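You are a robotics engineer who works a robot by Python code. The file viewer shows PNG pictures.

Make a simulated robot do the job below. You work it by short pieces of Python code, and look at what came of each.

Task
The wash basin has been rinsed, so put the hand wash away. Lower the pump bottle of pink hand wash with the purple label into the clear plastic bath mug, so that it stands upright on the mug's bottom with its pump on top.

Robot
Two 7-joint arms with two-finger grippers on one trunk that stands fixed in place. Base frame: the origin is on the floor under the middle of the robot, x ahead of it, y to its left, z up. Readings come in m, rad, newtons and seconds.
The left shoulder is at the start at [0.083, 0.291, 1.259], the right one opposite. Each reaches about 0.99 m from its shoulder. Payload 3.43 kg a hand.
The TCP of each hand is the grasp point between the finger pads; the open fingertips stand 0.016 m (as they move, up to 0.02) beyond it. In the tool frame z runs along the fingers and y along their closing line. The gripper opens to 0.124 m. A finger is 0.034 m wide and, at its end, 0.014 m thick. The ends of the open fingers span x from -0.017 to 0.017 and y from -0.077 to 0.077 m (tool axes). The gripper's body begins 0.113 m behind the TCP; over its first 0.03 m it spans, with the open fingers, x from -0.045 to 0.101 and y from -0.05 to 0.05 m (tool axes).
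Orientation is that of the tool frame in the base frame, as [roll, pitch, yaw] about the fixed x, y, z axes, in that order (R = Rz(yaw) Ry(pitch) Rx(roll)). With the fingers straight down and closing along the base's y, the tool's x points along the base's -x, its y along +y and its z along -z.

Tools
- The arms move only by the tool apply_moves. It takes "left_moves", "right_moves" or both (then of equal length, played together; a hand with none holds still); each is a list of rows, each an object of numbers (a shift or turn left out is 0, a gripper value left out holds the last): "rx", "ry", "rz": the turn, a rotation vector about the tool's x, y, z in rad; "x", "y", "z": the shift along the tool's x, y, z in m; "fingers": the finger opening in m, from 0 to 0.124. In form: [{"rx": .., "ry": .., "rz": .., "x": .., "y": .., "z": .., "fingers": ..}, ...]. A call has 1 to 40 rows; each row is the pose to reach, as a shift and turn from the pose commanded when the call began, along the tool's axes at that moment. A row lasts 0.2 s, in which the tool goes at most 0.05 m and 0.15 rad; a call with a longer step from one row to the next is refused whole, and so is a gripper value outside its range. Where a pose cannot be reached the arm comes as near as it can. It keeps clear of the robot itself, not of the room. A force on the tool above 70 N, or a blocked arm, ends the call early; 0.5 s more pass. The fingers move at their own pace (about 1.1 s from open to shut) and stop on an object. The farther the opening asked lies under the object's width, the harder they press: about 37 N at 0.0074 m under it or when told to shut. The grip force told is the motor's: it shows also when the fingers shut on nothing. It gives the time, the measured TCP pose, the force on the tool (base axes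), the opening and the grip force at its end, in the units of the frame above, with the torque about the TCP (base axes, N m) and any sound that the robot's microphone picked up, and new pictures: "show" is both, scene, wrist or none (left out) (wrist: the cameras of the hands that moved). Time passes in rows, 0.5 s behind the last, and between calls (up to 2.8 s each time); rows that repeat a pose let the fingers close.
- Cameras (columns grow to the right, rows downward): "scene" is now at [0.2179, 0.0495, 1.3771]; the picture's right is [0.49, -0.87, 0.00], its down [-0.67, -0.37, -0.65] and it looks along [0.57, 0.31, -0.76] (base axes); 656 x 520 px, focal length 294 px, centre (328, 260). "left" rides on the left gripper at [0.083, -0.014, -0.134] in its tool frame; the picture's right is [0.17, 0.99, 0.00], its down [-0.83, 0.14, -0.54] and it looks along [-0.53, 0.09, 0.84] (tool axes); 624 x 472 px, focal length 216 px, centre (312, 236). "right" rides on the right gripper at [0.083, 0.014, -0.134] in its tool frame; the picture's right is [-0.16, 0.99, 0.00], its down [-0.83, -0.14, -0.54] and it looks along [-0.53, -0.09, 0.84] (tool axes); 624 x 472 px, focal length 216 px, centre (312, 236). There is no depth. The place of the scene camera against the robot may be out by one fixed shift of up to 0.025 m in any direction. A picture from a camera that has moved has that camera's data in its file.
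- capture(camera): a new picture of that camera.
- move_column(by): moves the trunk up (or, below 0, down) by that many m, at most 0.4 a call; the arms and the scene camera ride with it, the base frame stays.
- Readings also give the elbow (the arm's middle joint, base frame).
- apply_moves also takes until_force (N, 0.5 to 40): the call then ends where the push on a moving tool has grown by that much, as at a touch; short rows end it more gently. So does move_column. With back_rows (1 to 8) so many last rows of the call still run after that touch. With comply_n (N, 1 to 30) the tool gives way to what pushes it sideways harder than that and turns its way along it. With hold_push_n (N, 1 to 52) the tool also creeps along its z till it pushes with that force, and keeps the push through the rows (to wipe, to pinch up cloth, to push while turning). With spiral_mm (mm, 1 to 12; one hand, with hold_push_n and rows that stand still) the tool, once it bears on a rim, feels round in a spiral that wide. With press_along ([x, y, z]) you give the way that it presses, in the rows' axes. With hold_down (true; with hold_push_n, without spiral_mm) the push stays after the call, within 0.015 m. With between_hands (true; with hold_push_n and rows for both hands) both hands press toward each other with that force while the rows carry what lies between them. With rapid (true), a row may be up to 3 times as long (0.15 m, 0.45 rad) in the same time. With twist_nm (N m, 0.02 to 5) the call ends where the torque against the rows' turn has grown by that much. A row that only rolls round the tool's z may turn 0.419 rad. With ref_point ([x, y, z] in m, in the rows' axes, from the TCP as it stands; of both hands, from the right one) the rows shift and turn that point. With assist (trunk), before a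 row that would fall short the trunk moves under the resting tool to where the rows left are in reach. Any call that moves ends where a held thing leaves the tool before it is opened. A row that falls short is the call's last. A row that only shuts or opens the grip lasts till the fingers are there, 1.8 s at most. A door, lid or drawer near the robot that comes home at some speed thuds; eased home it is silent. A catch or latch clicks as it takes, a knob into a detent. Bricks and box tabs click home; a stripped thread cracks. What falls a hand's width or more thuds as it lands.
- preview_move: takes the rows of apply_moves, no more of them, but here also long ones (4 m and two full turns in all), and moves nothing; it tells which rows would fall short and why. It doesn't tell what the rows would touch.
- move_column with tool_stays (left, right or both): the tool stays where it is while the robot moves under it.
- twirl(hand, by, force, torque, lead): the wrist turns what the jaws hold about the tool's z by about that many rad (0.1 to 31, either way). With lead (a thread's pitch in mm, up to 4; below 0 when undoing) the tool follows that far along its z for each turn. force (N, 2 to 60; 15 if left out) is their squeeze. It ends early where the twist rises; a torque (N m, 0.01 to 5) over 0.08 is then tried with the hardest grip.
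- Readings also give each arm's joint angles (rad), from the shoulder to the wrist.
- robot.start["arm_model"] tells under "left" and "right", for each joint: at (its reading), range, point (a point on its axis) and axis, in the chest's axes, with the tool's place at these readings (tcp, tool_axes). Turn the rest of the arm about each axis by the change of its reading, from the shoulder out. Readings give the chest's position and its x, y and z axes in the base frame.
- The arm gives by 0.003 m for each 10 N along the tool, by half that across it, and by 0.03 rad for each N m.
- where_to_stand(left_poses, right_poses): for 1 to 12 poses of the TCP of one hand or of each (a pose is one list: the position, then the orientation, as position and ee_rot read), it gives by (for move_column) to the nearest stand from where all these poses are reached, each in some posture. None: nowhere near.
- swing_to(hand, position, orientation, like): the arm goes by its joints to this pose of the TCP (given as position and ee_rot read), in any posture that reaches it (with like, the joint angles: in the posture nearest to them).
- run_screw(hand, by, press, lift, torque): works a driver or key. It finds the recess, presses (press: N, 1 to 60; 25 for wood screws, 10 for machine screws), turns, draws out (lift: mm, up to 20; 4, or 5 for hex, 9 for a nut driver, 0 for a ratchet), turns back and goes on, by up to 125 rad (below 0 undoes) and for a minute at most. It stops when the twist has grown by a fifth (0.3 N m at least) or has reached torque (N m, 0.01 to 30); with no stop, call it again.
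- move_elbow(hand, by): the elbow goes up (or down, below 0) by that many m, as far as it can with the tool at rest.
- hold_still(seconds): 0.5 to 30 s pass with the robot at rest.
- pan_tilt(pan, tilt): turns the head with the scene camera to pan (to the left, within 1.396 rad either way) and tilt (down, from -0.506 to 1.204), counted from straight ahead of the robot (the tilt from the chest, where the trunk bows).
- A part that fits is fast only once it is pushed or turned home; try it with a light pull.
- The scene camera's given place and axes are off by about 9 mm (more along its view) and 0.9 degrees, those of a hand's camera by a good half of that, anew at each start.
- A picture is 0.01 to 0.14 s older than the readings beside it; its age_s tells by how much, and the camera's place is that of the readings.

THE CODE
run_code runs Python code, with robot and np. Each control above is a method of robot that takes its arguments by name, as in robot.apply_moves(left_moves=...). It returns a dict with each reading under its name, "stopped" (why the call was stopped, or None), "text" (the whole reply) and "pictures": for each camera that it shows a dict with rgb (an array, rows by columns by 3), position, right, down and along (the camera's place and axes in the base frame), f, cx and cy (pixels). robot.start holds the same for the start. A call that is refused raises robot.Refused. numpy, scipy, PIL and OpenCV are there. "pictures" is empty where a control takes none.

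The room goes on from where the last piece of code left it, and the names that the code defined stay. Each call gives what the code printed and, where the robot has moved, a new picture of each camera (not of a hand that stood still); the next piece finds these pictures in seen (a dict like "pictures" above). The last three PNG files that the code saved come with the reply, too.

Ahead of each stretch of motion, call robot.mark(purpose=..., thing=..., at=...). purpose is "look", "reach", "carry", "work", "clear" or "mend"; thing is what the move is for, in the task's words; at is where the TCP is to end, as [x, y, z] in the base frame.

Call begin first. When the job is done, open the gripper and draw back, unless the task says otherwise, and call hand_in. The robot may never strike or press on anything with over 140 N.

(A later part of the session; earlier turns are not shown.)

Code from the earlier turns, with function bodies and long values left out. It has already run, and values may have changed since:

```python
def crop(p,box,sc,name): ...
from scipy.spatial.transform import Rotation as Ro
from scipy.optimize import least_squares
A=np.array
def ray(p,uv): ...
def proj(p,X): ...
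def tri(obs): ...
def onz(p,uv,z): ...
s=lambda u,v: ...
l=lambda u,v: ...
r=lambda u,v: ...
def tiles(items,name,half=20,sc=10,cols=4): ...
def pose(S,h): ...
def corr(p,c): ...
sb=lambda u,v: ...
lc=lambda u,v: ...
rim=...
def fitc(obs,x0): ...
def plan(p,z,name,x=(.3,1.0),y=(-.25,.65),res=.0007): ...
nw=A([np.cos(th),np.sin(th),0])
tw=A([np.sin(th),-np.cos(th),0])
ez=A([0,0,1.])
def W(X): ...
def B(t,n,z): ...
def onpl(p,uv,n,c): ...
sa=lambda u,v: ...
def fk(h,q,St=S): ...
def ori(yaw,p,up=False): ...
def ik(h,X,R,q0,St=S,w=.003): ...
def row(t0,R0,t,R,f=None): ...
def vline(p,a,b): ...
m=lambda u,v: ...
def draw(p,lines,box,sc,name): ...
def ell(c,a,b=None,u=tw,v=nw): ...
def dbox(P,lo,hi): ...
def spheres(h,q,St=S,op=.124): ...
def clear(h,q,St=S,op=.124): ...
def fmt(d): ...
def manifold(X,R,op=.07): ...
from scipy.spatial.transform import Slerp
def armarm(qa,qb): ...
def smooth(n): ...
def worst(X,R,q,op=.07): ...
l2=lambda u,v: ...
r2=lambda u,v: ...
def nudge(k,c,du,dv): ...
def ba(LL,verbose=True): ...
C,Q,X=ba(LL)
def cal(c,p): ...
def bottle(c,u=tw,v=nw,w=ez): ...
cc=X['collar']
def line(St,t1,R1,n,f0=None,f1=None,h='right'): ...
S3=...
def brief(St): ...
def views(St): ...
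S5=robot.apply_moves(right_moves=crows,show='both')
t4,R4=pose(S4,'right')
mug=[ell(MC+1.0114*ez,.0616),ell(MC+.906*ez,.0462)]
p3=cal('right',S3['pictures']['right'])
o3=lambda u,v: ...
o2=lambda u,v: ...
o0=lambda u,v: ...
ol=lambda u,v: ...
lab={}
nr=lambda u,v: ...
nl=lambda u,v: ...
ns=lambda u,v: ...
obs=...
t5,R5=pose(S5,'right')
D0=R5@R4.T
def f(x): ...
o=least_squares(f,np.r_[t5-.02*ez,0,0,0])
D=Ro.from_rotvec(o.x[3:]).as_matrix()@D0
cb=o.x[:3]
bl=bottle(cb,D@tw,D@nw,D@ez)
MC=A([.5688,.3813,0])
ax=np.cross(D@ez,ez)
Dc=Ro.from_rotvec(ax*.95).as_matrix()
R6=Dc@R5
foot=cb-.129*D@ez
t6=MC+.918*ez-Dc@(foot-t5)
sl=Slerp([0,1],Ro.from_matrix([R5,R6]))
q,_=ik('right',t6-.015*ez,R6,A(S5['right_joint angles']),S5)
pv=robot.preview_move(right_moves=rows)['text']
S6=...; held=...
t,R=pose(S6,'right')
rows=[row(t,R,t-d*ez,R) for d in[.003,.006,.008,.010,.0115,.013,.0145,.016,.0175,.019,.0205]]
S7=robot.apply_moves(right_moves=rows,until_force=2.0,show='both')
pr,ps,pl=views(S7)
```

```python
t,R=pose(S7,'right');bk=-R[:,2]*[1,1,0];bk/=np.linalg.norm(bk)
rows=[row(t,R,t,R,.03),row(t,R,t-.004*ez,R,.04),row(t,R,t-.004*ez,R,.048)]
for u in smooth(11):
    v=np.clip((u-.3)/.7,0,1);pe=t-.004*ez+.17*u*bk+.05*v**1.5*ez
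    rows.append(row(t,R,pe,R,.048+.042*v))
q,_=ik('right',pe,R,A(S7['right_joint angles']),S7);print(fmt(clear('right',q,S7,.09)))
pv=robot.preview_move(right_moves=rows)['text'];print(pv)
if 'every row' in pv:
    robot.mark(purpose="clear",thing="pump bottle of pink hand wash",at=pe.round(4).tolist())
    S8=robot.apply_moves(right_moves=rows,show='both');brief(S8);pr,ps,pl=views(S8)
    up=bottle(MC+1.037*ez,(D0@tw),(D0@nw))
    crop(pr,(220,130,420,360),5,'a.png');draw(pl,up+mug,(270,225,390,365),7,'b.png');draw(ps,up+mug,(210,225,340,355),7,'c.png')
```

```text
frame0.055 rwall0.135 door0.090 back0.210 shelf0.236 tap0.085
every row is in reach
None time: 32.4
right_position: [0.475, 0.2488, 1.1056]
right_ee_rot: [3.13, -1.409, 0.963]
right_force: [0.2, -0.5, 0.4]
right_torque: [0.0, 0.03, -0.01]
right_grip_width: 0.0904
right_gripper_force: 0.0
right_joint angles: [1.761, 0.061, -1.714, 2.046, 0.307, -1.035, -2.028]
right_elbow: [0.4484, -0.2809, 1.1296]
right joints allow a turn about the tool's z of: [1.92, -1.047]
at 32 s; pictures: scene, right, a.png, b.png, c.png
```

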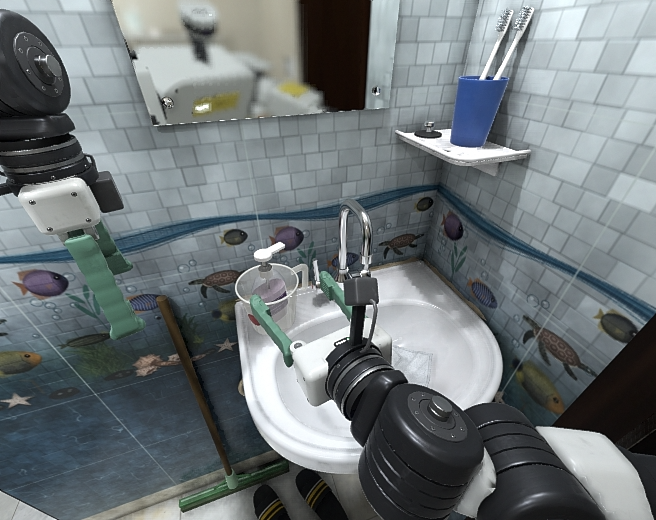

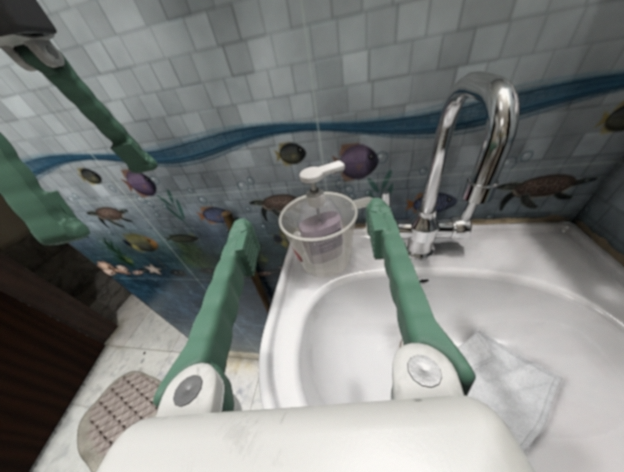

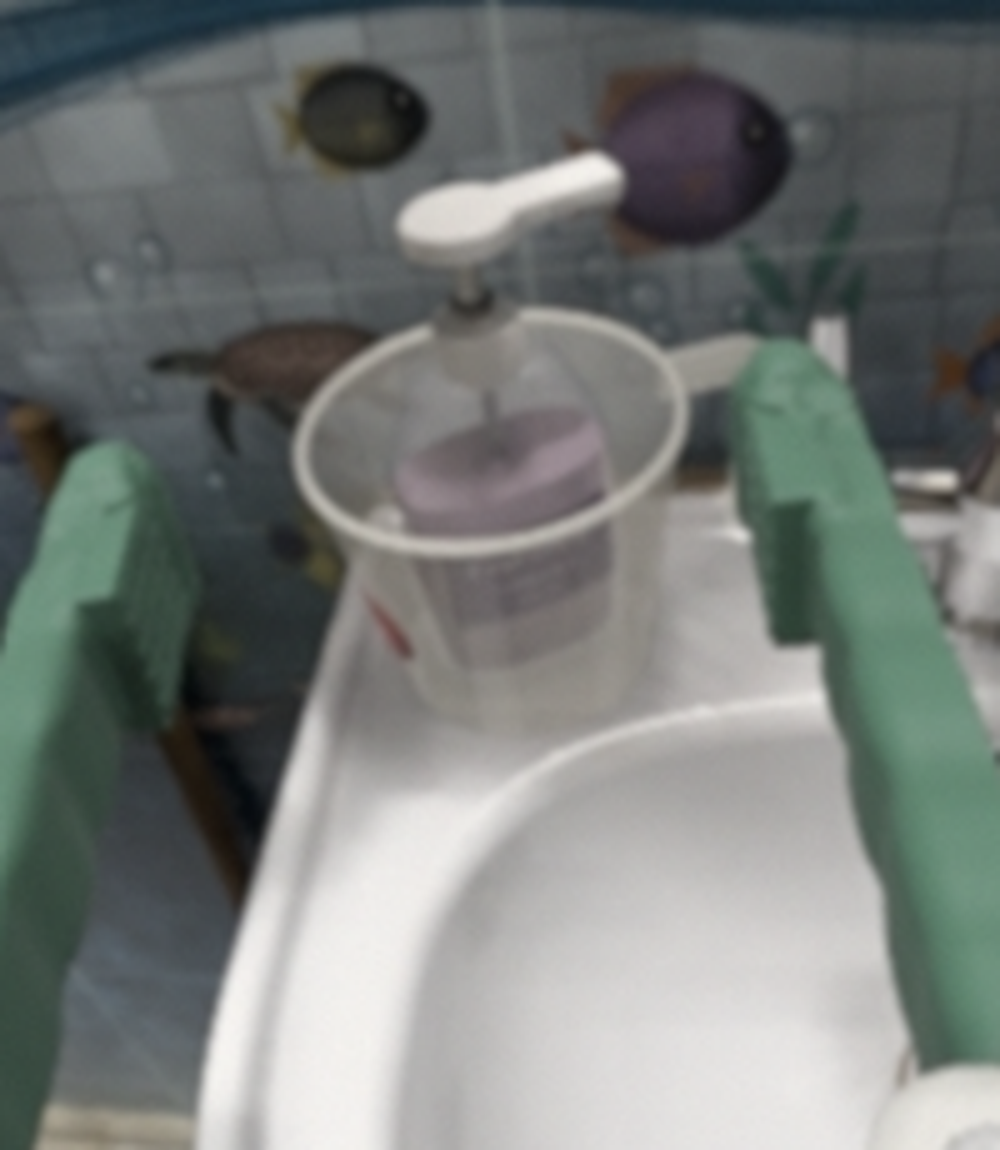

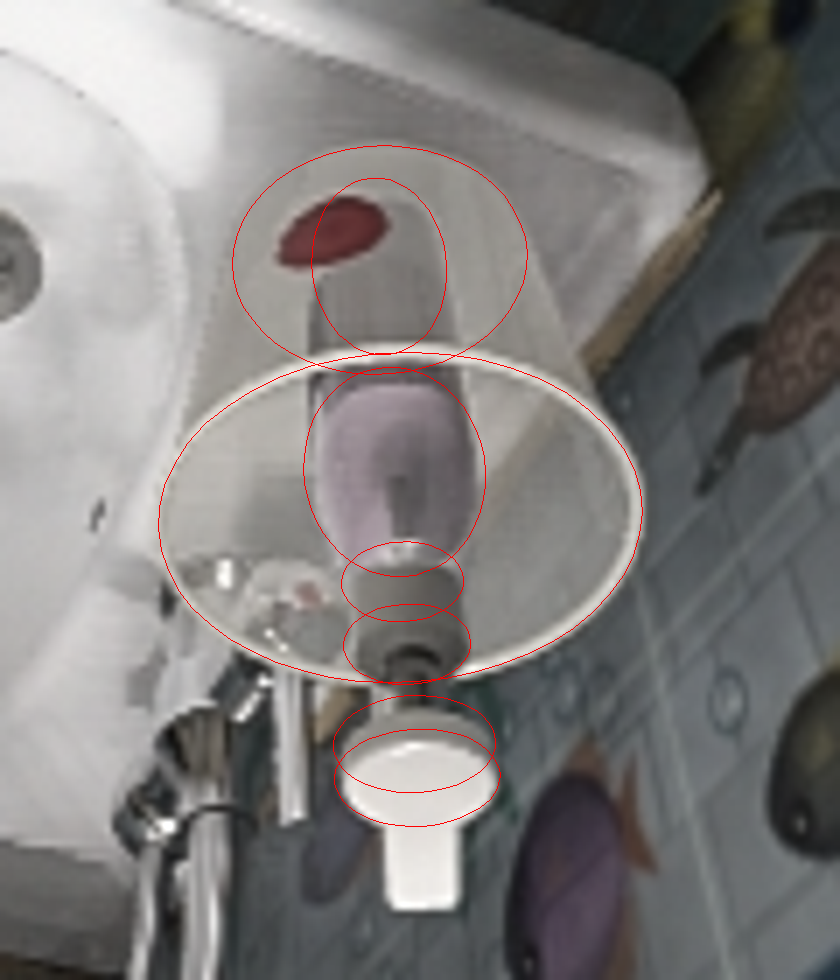

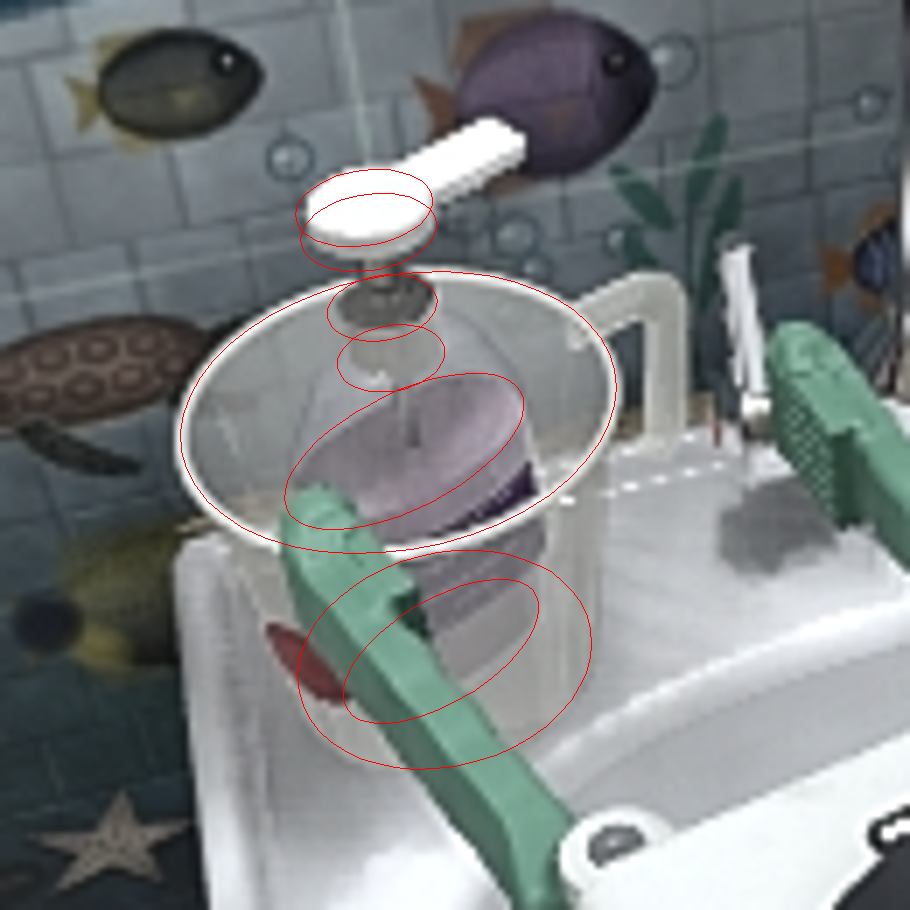

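Request:
hand_in()

```text
Handed in.
```

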